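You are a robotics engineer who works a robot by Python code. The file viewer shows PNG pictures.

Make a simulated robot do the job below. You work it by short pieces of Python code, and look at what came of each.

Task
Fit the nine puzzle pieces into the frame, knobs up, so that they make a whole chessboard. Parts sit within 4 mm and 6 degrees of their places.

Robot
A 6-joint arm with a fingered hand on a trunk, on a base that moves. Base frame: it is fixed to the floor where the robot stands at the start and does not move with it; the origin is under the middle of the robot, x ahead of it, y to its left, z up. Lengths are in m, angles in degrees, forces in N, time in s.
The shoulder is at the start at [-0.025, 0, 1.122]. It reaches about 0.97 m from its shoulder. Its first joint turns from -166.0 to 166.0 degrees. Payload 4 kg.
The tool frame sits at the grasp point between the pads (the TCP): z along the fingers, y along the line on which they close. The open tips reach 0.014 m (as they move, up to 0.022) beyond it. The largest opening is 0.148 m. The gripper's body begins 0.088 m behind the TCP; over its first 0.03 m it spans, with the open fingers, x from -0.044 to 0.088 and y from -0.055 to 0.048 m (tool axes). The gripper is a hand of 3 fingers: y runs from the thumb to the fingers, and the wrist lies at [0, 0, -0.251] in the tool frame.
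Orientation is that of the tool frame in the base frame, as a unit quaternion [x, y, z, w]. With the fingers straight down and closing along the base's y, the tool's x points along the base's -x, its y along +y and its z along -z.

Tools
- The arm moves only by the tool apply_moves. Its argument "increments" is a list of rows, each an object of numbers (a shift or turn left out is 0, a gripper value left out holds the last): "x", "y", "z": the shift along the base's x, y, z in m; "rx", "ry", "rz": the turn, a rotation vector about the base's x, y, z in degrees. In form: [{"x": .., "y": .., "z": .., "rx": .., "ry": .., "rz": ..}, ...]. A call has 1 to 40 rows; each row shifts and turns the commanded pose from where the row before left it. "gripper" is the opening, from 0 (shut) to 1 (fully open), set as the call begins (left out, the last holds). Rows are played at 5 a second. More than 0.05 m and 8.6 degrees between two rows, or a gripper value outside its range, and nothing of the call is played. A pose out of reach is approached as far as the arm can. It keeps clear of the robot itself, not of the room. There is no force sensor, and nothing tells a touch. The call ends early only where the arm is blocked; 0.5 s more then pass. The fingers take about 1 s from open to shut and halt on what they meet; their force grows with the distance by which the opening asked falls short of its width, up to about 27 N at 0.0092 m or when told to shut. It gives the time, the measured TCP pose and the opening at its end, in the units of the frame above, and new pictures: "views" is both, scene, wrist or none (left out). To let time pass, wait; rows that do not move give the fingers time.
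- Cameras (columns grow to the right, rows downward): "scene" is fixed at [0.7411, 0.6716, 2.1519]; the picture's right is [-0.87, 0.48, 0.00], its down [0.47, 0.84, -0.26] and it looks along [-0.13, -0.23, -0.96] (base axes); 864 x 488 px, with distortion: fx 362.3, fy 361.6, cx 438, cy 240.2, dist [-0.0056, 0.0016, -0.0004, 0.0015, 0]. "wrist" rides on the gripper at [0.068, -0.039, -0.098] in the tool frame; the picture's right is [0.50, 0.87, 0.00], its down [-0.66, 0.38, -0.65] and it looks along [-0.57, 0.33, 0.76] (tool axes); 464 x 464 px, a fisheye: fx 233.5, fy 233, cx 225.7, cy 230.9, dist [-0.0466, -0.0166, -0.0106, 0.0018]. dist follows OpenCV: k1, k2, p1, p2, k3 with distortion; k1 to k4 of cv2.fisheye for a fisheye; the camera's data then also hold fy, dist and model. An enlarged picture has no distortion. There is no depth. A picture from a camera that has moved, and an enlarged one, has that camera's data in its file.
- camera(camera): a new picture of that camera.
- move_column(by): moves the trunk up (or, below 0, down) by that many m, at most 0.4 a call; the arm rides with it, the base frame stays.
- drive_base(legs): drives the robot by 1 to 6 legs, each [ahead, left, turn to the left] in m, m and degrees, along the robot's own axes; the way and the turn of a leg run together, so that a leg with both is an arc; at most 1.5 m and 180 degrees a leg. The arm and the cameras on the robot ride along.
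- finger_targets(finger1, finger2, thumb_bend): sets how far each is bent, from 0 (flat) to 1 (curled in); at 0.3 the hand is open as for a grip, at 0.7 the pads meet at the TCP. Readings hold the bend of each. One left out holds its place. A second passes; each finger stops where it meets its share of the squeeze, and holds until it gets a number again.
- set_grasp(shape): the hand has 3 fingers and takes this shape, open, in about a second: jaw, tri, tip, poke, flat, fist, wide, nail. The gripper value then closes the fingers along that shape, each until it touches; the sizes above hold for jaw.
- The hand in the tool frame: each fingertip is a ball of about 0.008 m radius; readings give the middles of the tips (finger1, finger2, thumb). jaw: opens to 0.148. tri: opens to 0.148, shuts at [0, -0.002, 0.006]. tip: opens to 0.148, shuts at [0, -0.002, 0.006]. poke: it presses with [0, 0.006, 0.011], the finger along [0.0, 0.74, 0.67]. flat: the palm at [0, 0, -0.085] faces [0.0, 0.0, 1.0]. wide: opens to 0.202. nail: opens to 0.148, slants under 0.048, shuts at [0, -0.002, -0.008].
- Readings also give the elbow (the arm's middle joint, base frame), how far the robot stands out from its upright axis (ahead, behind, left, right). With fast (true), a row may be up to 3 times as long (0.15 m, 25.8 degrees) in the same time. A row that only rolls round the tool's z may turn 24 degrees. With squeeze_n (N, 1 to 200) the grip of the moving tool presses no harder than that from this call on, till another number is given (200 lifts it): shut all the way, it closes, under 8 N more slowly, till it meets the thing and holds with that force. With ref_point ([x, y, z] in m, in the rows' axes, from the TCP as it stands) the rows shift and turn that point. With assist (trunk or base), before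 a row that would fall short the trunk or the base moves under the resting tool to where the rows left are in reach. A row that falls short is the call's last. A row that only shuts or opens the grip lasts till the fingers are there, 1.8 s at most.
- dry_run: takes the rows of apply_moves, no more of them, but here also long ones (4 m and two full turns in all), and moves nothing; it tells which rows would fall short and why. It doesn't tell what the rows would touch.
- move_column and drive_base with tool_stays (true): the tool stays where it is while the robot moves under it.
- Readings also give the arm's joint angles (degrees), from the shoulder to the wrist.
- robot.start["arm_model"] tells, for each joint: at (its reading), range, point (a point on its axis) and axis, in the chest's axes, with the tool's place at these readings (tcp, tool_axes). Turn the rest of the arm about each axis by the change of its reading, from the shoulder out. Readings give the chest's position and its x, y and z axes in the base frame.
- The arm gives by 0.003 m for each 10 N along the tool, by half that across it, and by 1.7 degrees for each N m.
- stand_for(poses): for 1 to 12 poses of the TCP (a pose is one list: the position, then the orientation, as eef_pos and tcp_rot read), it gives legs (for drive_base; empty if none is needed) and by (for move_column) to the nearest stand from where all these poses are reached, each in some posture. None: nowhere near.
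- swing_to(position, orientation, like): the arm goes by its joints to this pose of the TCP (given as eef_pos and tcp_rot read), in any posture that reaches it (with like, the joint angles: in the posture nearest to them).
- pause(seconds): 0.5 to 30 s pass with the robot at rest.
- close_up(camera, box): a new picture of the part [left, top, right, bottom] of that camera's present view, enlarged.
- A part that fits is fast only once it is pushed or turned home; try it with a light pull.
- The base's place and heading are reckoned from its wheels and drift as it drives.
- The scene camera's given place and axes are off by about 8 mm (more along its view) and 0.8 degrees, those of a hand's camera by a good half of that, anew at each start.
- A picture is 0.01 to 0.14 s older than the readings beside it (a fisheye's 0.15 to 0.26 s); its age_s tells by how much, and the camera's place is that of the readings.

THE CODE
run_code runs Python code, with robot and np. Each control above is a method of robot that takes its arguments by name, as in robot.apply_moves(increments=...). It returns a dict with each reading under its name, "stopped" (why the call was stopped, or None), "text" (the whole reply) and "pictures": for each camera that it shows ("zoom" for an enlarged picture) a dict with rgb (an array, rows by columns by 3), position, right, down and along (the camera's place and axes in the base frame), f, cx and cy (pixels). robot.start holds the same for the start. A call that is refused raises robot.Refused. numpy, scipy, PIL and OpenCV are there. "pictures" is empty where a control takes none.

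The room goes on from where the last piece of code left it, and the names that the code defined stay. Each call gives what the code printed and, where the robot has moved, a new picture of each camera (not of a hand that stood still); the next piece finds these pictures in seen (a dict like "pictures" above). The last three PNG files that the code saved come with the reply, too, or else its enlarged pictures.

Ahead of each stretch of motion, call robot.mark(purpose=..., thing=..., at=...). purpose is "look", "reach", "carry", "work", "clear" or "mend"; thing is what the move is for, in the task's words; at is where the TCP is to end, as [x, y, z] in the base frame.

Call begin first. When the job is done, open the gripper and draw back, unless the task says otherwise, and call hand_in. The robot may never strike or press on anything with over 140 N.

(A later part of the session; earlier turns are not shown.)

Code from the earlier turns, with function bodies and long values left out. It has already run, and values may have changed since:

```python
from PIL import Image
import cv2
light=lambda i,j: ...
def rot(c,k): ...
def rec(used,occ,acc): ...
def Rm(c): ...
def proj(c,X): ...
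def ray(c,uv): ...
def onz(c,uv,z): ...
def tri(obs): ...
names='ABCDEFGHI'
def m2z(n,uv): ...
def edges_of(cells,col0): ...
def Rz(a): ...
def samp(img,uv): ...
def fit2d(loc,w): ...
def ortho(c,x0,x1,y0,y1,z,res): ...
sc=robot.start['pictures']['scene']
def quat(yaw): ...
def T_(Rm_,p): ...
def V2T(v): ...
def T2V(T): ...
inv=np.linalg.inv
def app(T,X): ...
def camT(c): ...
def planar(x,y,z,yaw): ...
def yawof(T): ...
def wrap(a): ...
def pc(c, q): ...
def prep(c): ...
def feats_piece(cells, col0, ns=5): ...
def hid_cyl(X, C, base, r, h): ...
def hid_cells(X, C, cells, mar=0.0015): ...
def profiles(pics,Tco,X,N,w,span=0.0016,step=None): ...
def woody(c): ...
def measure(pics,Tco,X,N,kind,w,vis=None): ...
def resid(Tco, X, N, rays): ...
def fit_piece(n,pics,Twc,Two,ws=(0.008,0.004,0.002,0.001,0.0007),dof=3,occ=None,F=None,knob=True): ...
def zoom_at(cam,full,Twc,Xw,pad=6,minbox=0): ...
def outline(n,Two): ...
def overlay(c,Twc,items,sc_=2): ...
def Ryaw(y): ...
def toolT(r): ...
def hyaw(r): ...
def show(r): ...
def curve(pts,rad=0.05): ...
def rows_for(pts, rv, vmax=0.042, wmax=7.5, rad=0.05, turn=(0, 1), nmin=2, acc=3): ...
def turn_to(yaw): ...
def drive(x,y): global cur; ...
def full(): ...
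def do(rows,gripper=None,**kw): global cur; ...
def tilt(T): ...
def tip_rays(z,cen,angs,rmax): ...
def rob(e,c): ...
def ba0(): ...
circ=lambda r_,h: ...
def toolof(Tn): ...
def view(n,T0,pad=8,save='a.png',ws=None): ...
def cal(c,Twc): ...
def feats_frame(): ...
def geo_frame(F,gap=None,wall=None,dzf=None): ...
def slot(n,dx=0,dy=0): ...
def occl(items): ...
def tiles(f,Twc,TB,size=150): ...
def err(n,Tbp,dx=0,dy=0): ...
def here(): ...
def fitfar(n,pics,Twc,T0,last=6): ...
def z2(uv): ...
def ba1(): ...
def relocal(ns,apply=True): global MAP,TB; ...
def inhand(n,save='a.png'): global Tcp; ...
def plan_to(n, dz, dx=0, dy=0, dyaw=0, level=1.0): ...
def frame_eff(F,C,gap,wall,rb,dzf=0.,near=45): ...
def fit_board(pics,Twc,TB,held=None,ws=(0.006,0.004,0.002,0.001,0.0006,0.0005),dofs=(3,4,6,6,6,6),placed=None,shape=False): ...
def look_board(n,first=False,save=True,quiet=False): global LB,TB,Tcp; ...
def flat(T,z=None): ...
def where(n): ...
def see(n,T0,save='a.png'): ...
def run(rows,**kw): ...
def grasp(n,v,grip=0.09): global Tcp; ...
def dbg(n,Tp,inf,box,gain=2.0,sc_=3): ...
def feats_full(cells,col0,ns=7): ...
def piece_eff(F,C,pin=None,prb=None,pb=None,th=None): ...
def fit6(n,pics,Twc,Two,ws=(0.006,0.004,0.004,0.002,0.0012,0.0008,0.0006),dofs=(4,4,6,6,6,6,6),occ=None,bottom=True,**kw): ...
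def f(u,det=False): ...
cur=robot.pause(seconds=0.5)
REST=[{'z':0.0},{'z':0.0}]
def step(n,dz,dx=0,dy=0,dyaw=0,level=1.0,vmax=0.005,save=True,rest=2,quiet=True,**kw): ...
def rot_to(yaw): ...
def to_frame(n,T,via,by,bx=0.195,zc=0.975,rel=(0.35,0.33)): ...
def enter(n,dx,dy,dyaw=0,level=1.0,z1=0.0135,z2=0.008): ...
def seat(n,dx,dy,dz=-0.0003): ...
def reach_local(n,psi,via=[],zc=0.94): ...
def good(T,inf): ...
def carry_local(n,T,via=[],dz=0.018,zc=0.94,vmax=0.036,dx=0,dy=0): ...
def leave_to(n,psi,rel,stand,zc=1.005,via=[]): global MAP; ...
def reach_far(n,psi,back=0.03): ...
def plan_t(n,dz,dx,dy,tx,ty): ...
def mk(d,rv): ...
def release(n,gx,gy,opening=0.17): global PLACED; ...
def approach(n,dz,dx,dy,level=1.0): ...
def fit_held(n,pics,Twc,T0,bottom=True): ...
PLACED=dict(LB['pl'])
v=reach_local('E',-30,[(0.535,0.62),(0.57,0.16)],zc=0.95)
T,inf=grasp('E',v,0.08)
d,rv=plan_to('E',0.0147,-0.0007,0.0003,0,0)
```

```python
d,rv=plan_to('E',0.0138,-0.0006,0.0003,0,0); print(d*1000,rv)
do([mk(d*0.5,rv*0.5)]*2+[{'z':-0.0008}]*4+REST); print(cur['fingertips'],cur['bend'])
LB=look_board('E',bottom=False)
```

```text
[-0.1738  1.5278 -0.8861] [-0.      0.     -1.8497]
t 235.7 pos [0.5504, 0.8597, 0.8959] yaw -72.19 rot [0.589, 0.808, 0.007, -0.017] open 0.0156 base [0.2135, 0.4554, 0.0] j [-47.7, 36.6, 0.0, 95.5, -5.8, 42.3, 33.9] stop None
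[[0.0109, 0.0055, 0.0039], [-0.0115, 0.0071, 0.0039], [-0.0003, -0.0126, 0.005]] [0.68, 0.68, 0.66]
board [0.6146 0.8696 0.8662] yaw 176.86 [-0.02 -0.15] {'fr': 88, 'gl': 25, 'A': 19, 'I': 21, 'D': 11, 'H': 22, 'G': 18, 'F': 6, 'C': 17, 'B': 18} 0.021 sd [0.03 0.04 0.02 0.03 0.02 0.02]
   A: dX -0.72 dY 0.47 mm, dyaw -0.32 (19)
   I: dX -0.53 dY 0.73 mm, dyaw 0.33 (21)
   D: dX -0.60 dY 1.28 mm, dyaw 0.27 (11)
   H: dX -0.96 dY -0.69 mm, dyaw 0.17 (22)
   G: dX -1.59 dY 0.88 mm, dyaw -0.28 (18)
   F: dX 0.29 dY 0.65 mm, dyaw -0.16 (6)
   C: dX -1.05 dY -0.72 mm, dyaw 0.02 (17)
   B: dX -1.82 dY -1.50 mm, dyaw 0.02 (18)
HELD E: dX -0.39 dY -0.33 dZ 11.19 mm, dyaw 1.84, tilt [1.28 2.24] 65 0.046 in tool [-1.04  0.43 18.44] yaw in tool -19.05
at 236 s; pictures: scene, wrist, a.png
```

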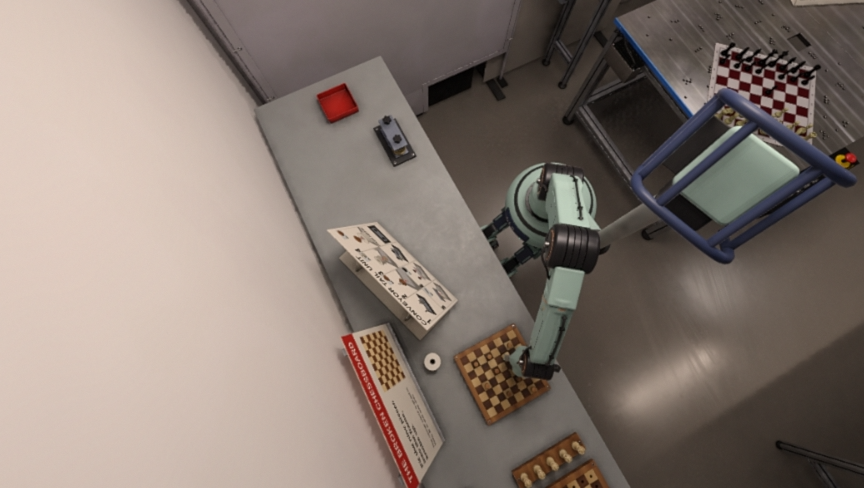

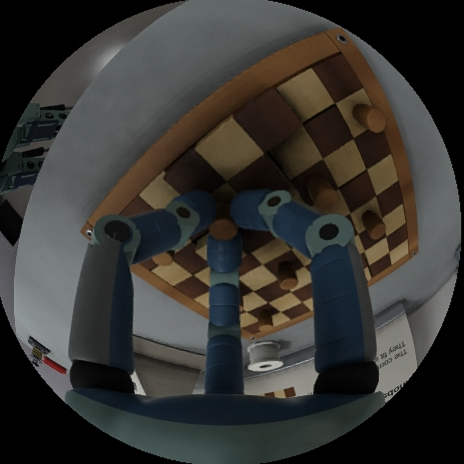

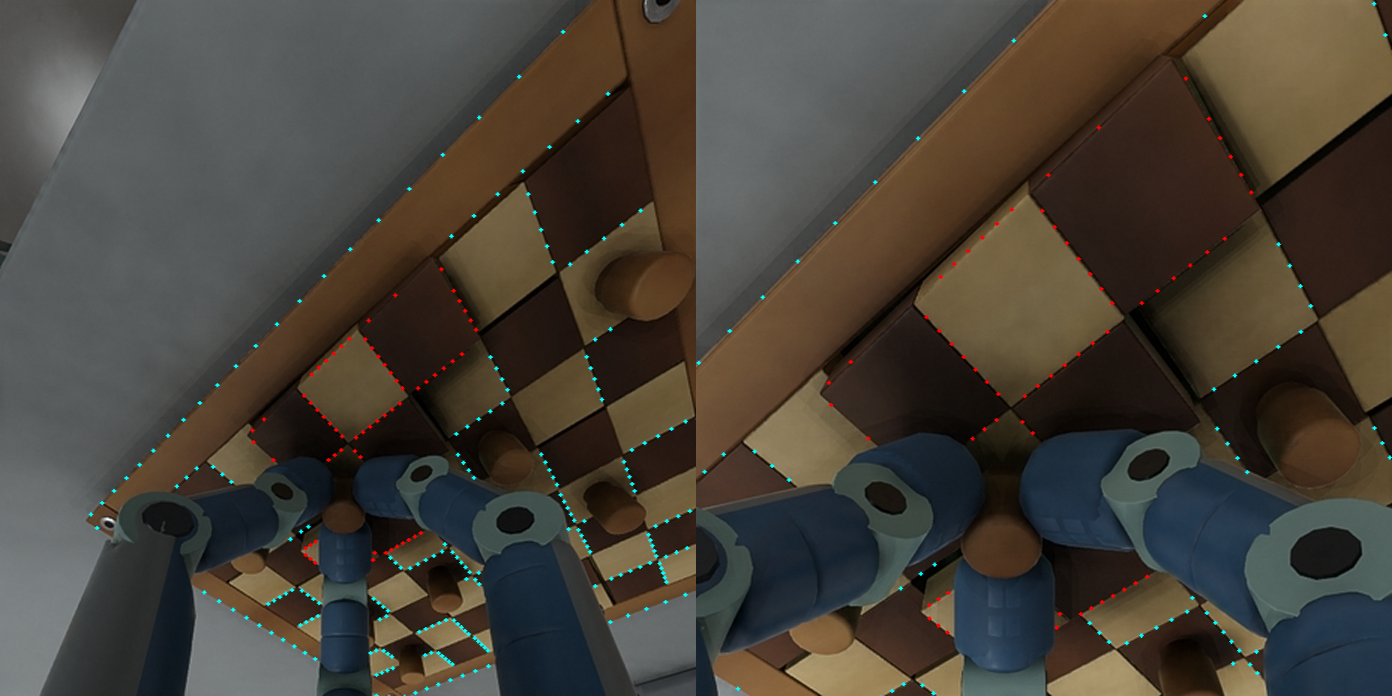

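```python
d,rv=plan_to('E',0.0112,-0.0009,0.0001,-0.2,0); print(d*1000,rv)
do([mk(d*0.5,rv*0.5)]*2+[{'z':-0.0008}]*4+REST); print(cur['fingertips'],cur['bend'])
LB=look_board('E',bottom=False,quiet=True)
```

```text
[ 0.4959 -0.4459  0.011 ] [-0.      0.     -2.0095]
t 237.4 pos [0.5518, 0.8601, 0.8945] yaw -74.16 rot [0.603, 0.798, 0.006, -0.016] open 0.0156 base [0.2135, 0.4554, 0.0] j [-47.6, 36.9, 0.0, 95.5, -5.8, 41.9, 35.7] stop None
[[0.0109, 0.0055, 0.0039], [-0.0115, 0.0071, 0.0039], [-0.0003, -0.0126, 0.005]] [0.68, 0.68, 0.66]
board [0.6159 0.8689 0.8674] yaw 176.71 [ 0.02 -0.12] {'fr': 87, 'gl': 25, 'A': 18, 'I': 19, 'D': 12, 'H': 22, 'G': 15, 'F': 8, 'C': 17, 'B': 18} 0.023 sd [0.03 0.04 0.02 0.03 0.02 0.02]
HELD E: dX -1.37 dY 0.10 dZ 7.87 mm, dyaw 0.70, tilt [1.28 2.19] 54 0.035 in tool [-1.03  0.47 18.56] yaw in tool -18.33
at 237 s; pictures: scene, wrist, a.png
```

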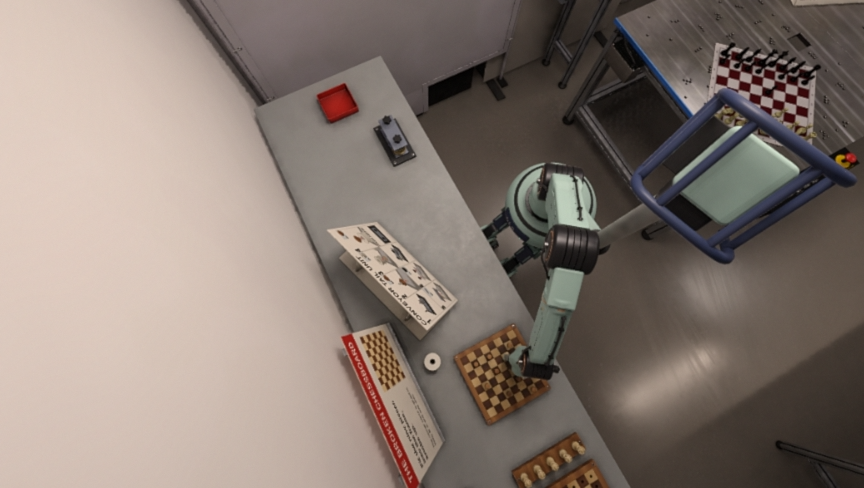

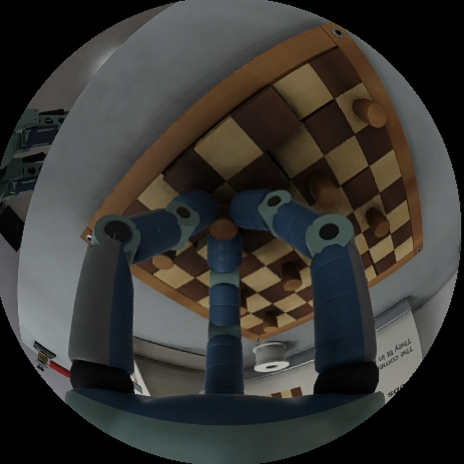

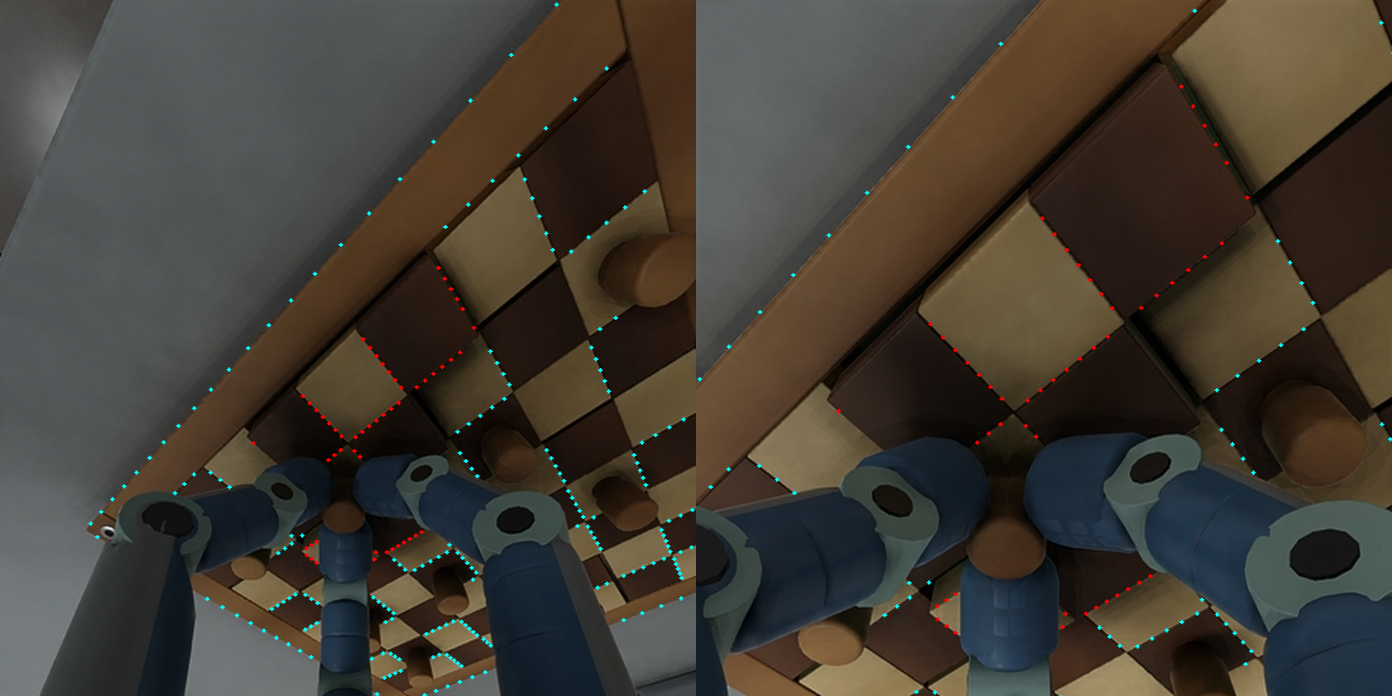

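```python
d,rv=plan_to('E',0.0,-0.0006,0.0,0,0.8); print(d*1000,rv)
do([mk(d*b,rv*a) for a,b in((0.3,0.2),(0.4,0.35),(0.3,0.3),(0,0.15))]+REST[:1])
LB=look_board('E',bottom=False,quiet=True)
```

```text
[-0.3884  0.7103 -7.8804] [-1.6816  1.1339 -0.6703]
t 238.6 pos [0.55, 0.8606, 0.8851] yaw -75.22 rot [0.61, 0.792, -0.011, -0.014] open 0.0155 base [0.2135, 0.4554, 0.0] j [-47.8, 38.8, 0.0, 93.4, -6.2, 44.1, 37.3] stop None
board [0.616  0.8679 0.8646] yaw 176.71 [ 0.09 -0.1 ] {'fr': 90, 'gl': 25, 'A': 16, 'I': 14, 'D': 12, 'H': 23, 'G': 21, 'F': 5, 'C': 22, 'B': 30} 0.018 sd [0.02 0.03 0.01 0.02 0.02 0.02]
HELD E: dX 0.17 dY -0.00 dZ 0.04 mm, dyaw -1.01, tilt [ 0.05 -0.32] 67 0.035 in tool [-1.39  0.64 18.98] yaw in tool -19.01
at 239 s; pictures: scene, wrist, a.png
```

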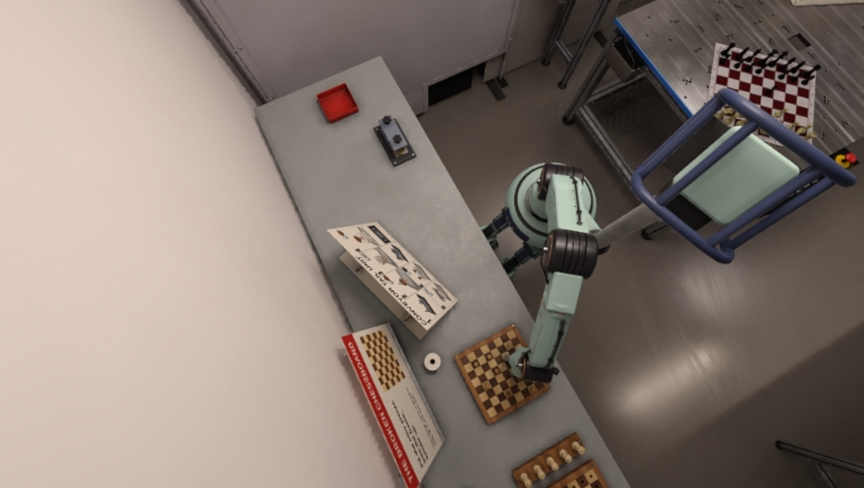

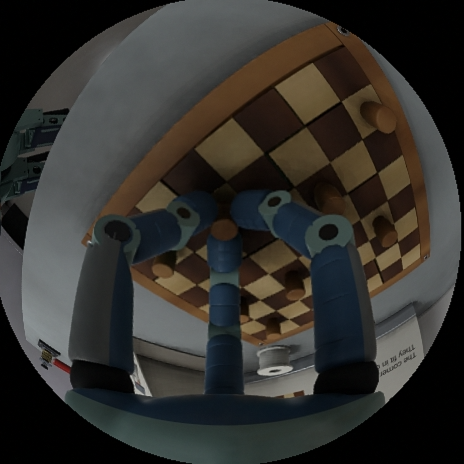

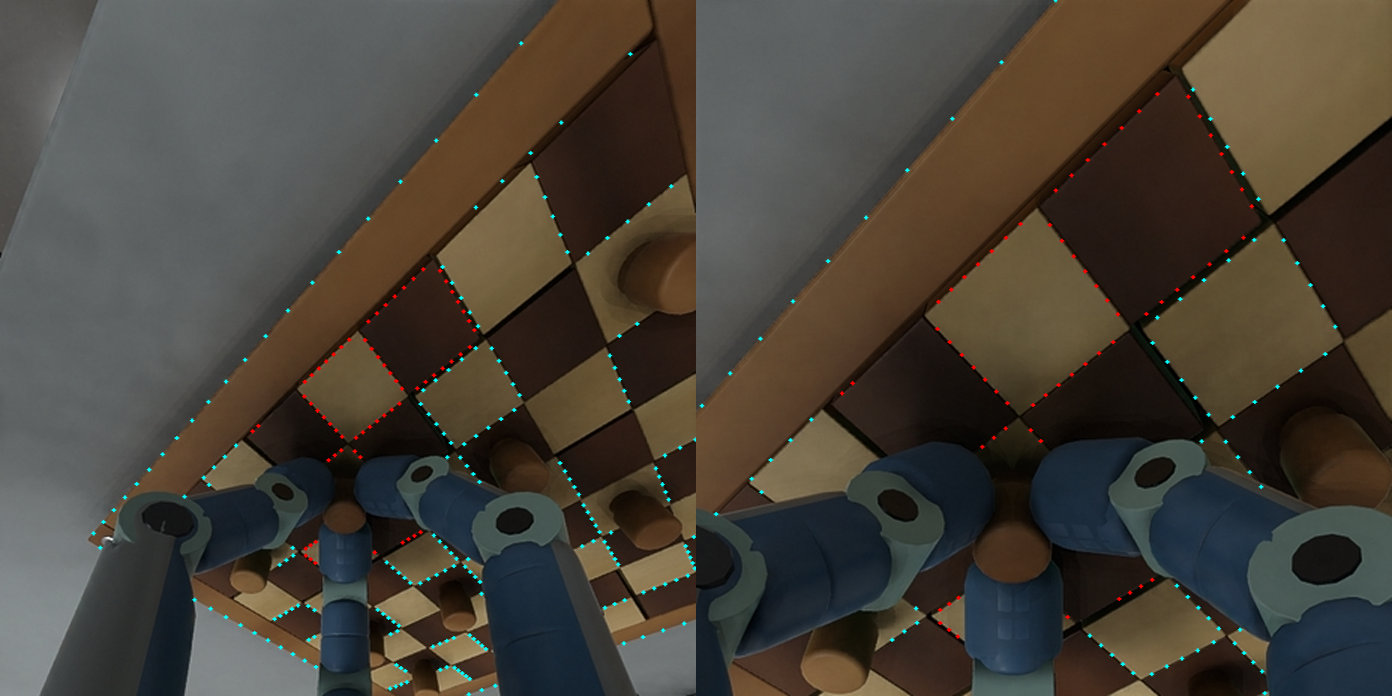

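```python
p0=np.array(cur['eef_pos']); end=[0.47,0.74,1.04]
robot.mark(purpose='clear',thing='puzzle piece E, the last one in the frame',at=end)
do([{'z':0}],gripper=0.17)
PLACED['E']=planar(*slot('E',0.0002,0)[:3,3],np.radians(yawof(slot('E'))-1))
run([{'z':a} for a in (0.005,0.014,0.02,0.021)])
run(rows_for([cur['eef_pos'],np.array(cur['eef_pos'])+[0,0,0.04],end],rot_to(-30),rad=0.04,acc=2)+REST[:1],gripper=1)
LB=look_board(None,first=True)
z1=robot.close_up(camera='scene',box=[452,322,552,426])['pictures']['zoom']
# each piece's height and tilt against the board, from the hand camera
for n in names:
    T,inf=fit6(n,LB['pics'],LB['Twc'],LB['TB']@LB['pl'][n],ws=(0.0008,0.0006),dofs=(4,4),bottom=False,occ=occl([(m,LB['TB']@LB['pl'][m],False) for m in names if m!=n]))
    print(err(n,inv(LB['TB'])@T).split(', tilt')[0],inf['n'],inf['rms'])
Image.fromarray(cv2.resize(z1['rgb'][:,180:700],None,fx=2,fy=2,interpolation=cv2.INTER_CUBIC)).save('b.png')
zb=zoom_at('wrist',LB['f'],LB['Twc'],app(LB['TB'],np.array([[a,b,0] for a in(-.12,.12) for b in(-.12,.12)])))
Image.fromarray(np.clip(cv2.resize(zb['rgb'],None,fx=2.2,fy=2.2,interpolation=cv2.INTER_CUBIC)*1.4,0,255).astype(np.uint8)).save('a.png')
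```

```text
t 239.8 pos [0.5501, 0.8605, 0.8849] yaw -75.22 rot [0.61, 0.792, -0.011, -0.014] open 0.0244 base [0.2135, 0.4554, 0.0] j [-47.8, 38.8, 0.0, 93.4, -6.2, 44.0, 37.3] stop None
t 241.1 pos [0.5509, 0.8609, 0.9455] yaw -75.22 rot [0.61, 0.792, -0.011, -0.014] open 0.0254 base [0.2135, 0.4554, 0.0] j [-48.4, 33.2, 0.0, 92.2, -5.6, 50.9, 36.9] stop None
t 243.0 pos [0.4691, 0.74, 1.0395] yaw -29.80 rot [0.257, 0.966, 0.001, 0.001] open 0.1472 base [0.2135, 0.4554, 0.0] j [-47.9, 5.8, 0.0, 118.6, -7.4, 50.4, -8.0] stop None
board [0.6146 0.8679 0.8665] yaw 177.08 [0.25 0.06] {'fr': 117, 'gl': 25, 'A': 30, 'I': 27, 'D': 25, 'H': 25, 'G': 31, 'F': 34, 'C': 7, 'B': 20, 'E': 29} 0.016 sd [0.11 0.05 0.03 0.16 0.04 0.04]
   A: dX -0.25 dY 0.22 mm, dyaw -0.47 (30)
   I: dX -0.17 dY 0.35 mm, dyaw -0.11 (27)
   D: dX -0.46 dY 1.13 mm, dyaw -0.02 (25)
   H: dX -0.65 dY -0.78 mm, dyaw -0.00 (25)
   G: dX -1.19 dY 0.72 mm, dyaw -0.23 (31)
   F: dX 0.68 dY 0.21 mm, dyaw -0.04 (34)
   C: dX -0.75 dY -0.73 mm, dyaw 0.13 (7)
   B: dX -1.41 dY -1.57 mm, dyaw 0.04 (20)
   E: dX 0.17 dY -0.59 mm, dyaw -0.83 (29)
A: dX -0.61 dY 0.12 dZ -0.43 mm, dyaw -0.44 116 0.043
B: dX -1.70 dY -1.89 dZ -0.39 mm, dyaw -0.08 112 0.06
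C: dX -1.08 dY -1.13 dZ -0.37 mm, dyaw -0.09 52 0.043
D: dX -0.10 dY 1.40 dZ 0.40 mm, dyaw 0.03 112 0.119
E: dX -0.08 dY -0.80 dZ -0.38 mm, dyaw -0.88 120 0.06
F: dX 0.47 dY 0.16 dZ -0.35 mm, dyaw -0.16 109 0.074
G: dX -1.53 dY 0.53 dZ -0.34 mm, dyaw -0.18 120 0.069
H: dX -0.91 dY -1.04 dZ -0.26 mm, dyaw 0.00 112 0.065
I: dX -0.75 dY 0.23 dZ -0.48 mm, dyaw -0.06 102 0.128
at 243 s; pictures: scene, wrist, b.png, a.png
```

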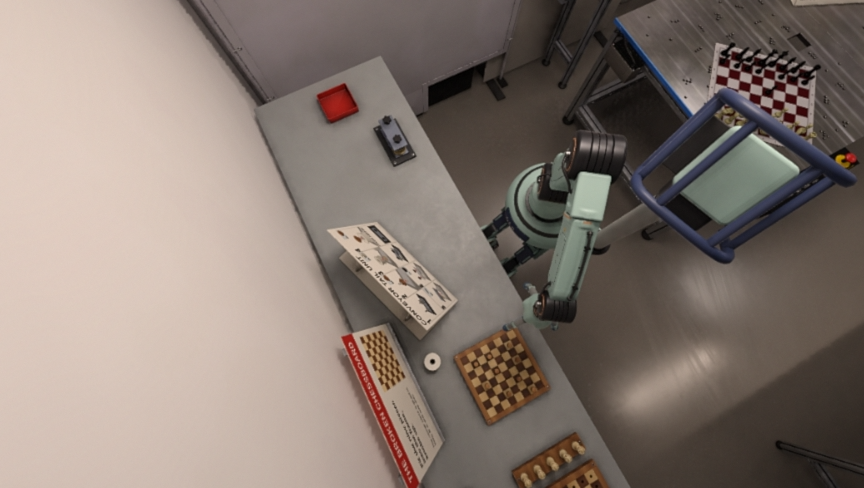

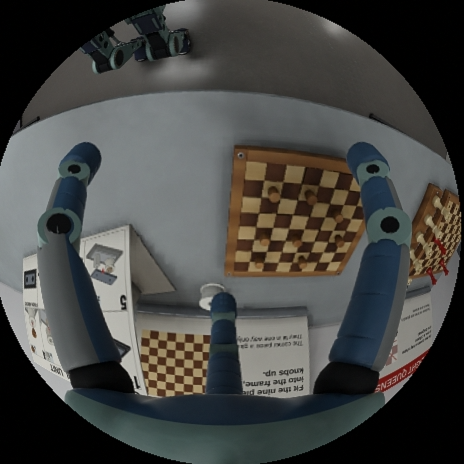

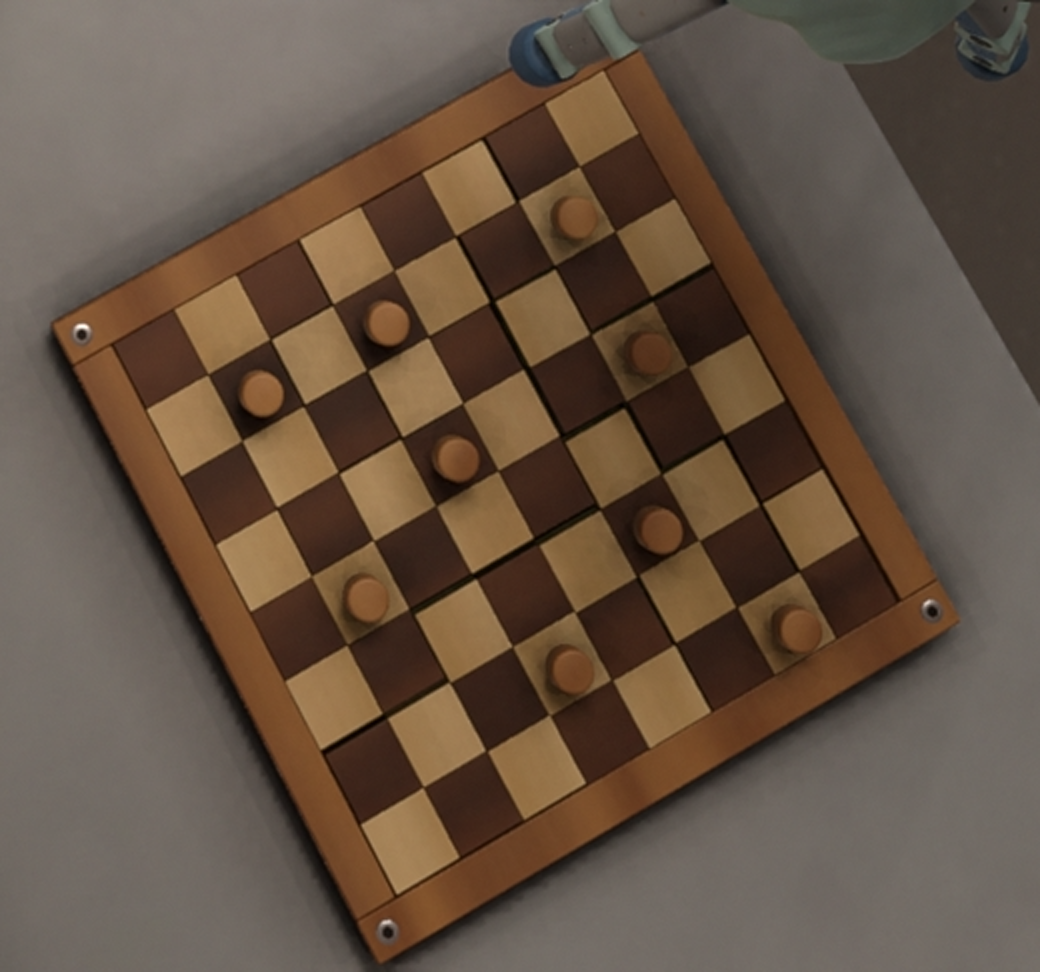

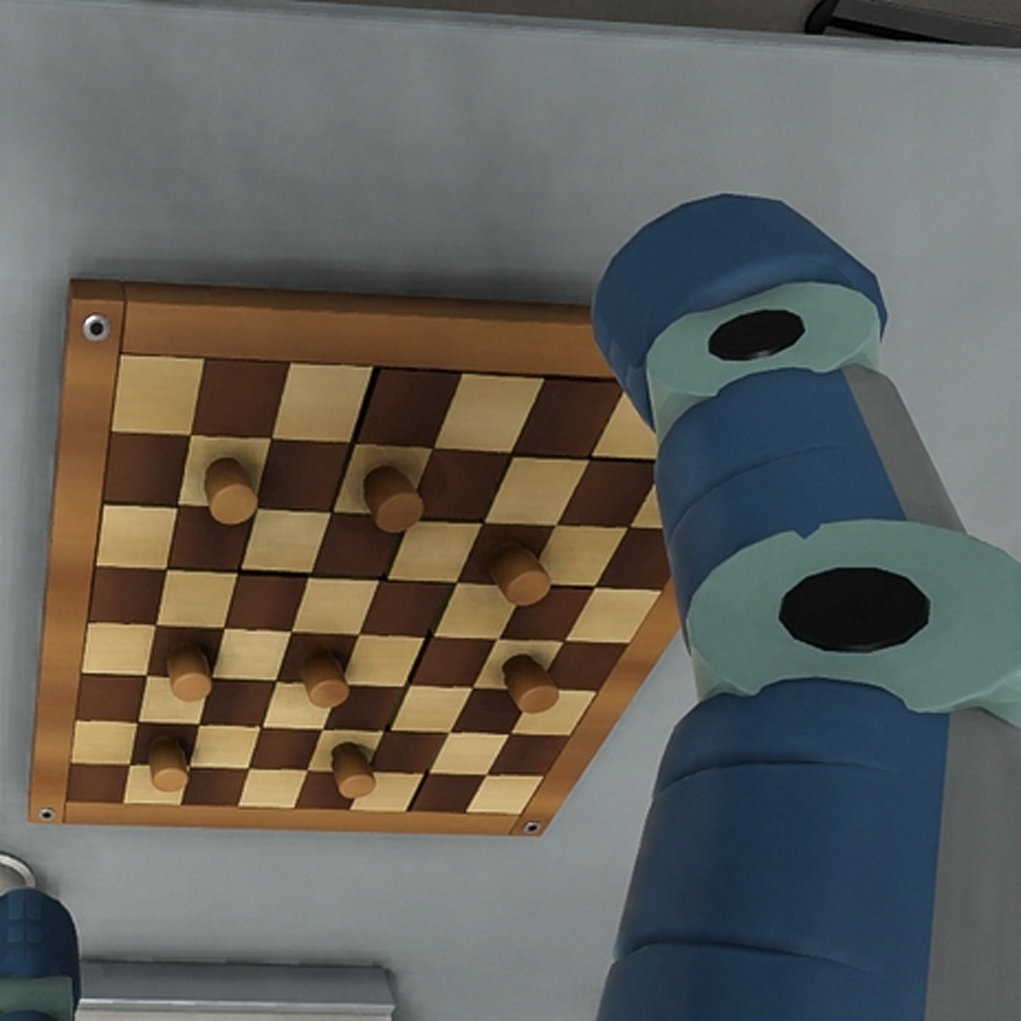

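```python
now=robot.camera(camera='scene')['pictures']['scene']['rgb']; a=sc['rgb']
df=np.clip(np.abs(now.astype(int)-a.astype(int))*3,0,255).astype(np.uint8)
Image.fromarray(cv2.resize(np.hstack([x_[40:488,240:640] for x_ in(a,now,df)]),None,fx=1.5,fy=1.5,interpolation=cv2.INTER_CUBIC)).save('a.png')
```

```text
at 243 s; pictures: a.png
```

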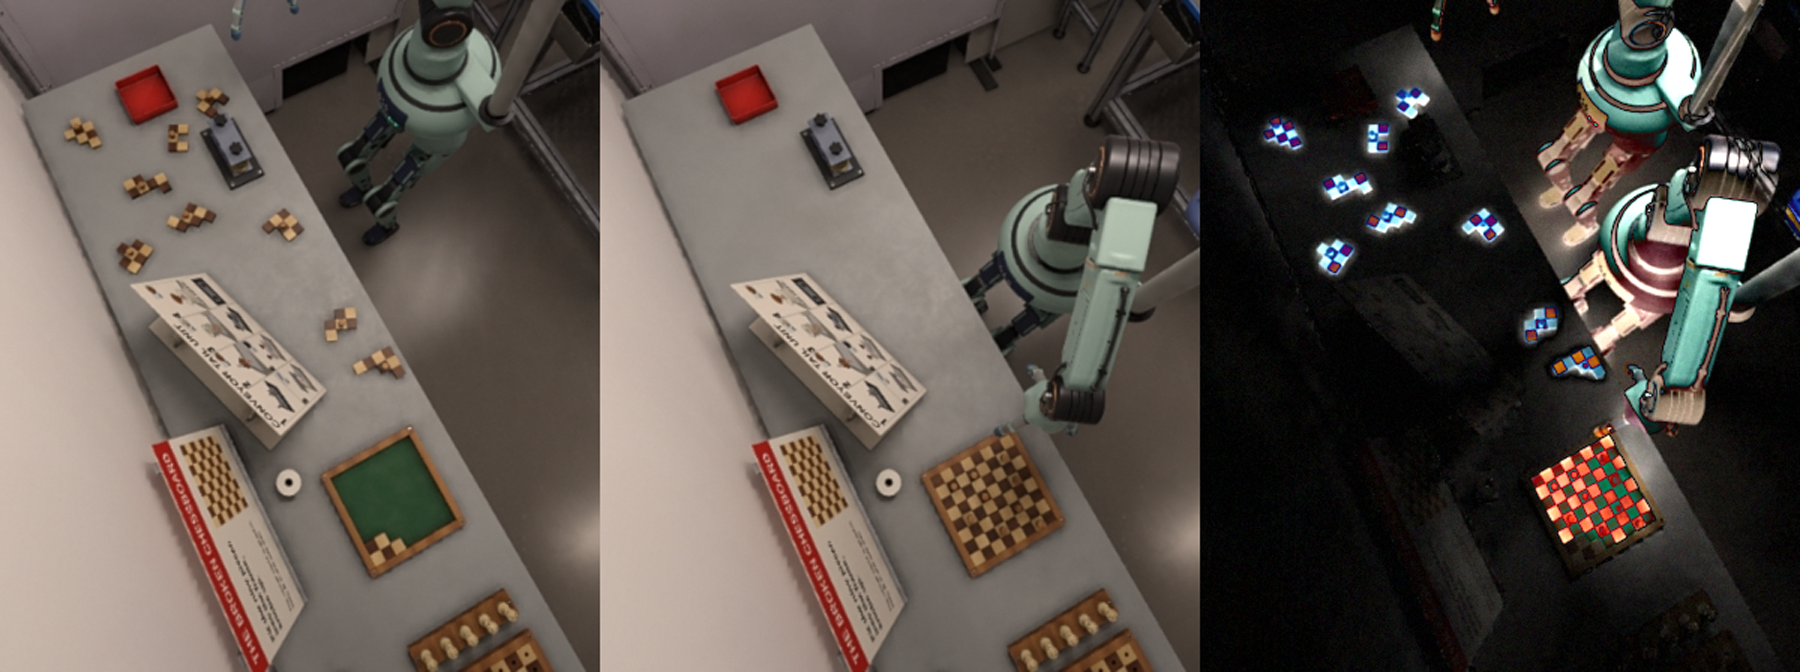

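Request:
hand_in()

```text
Handed in.
```

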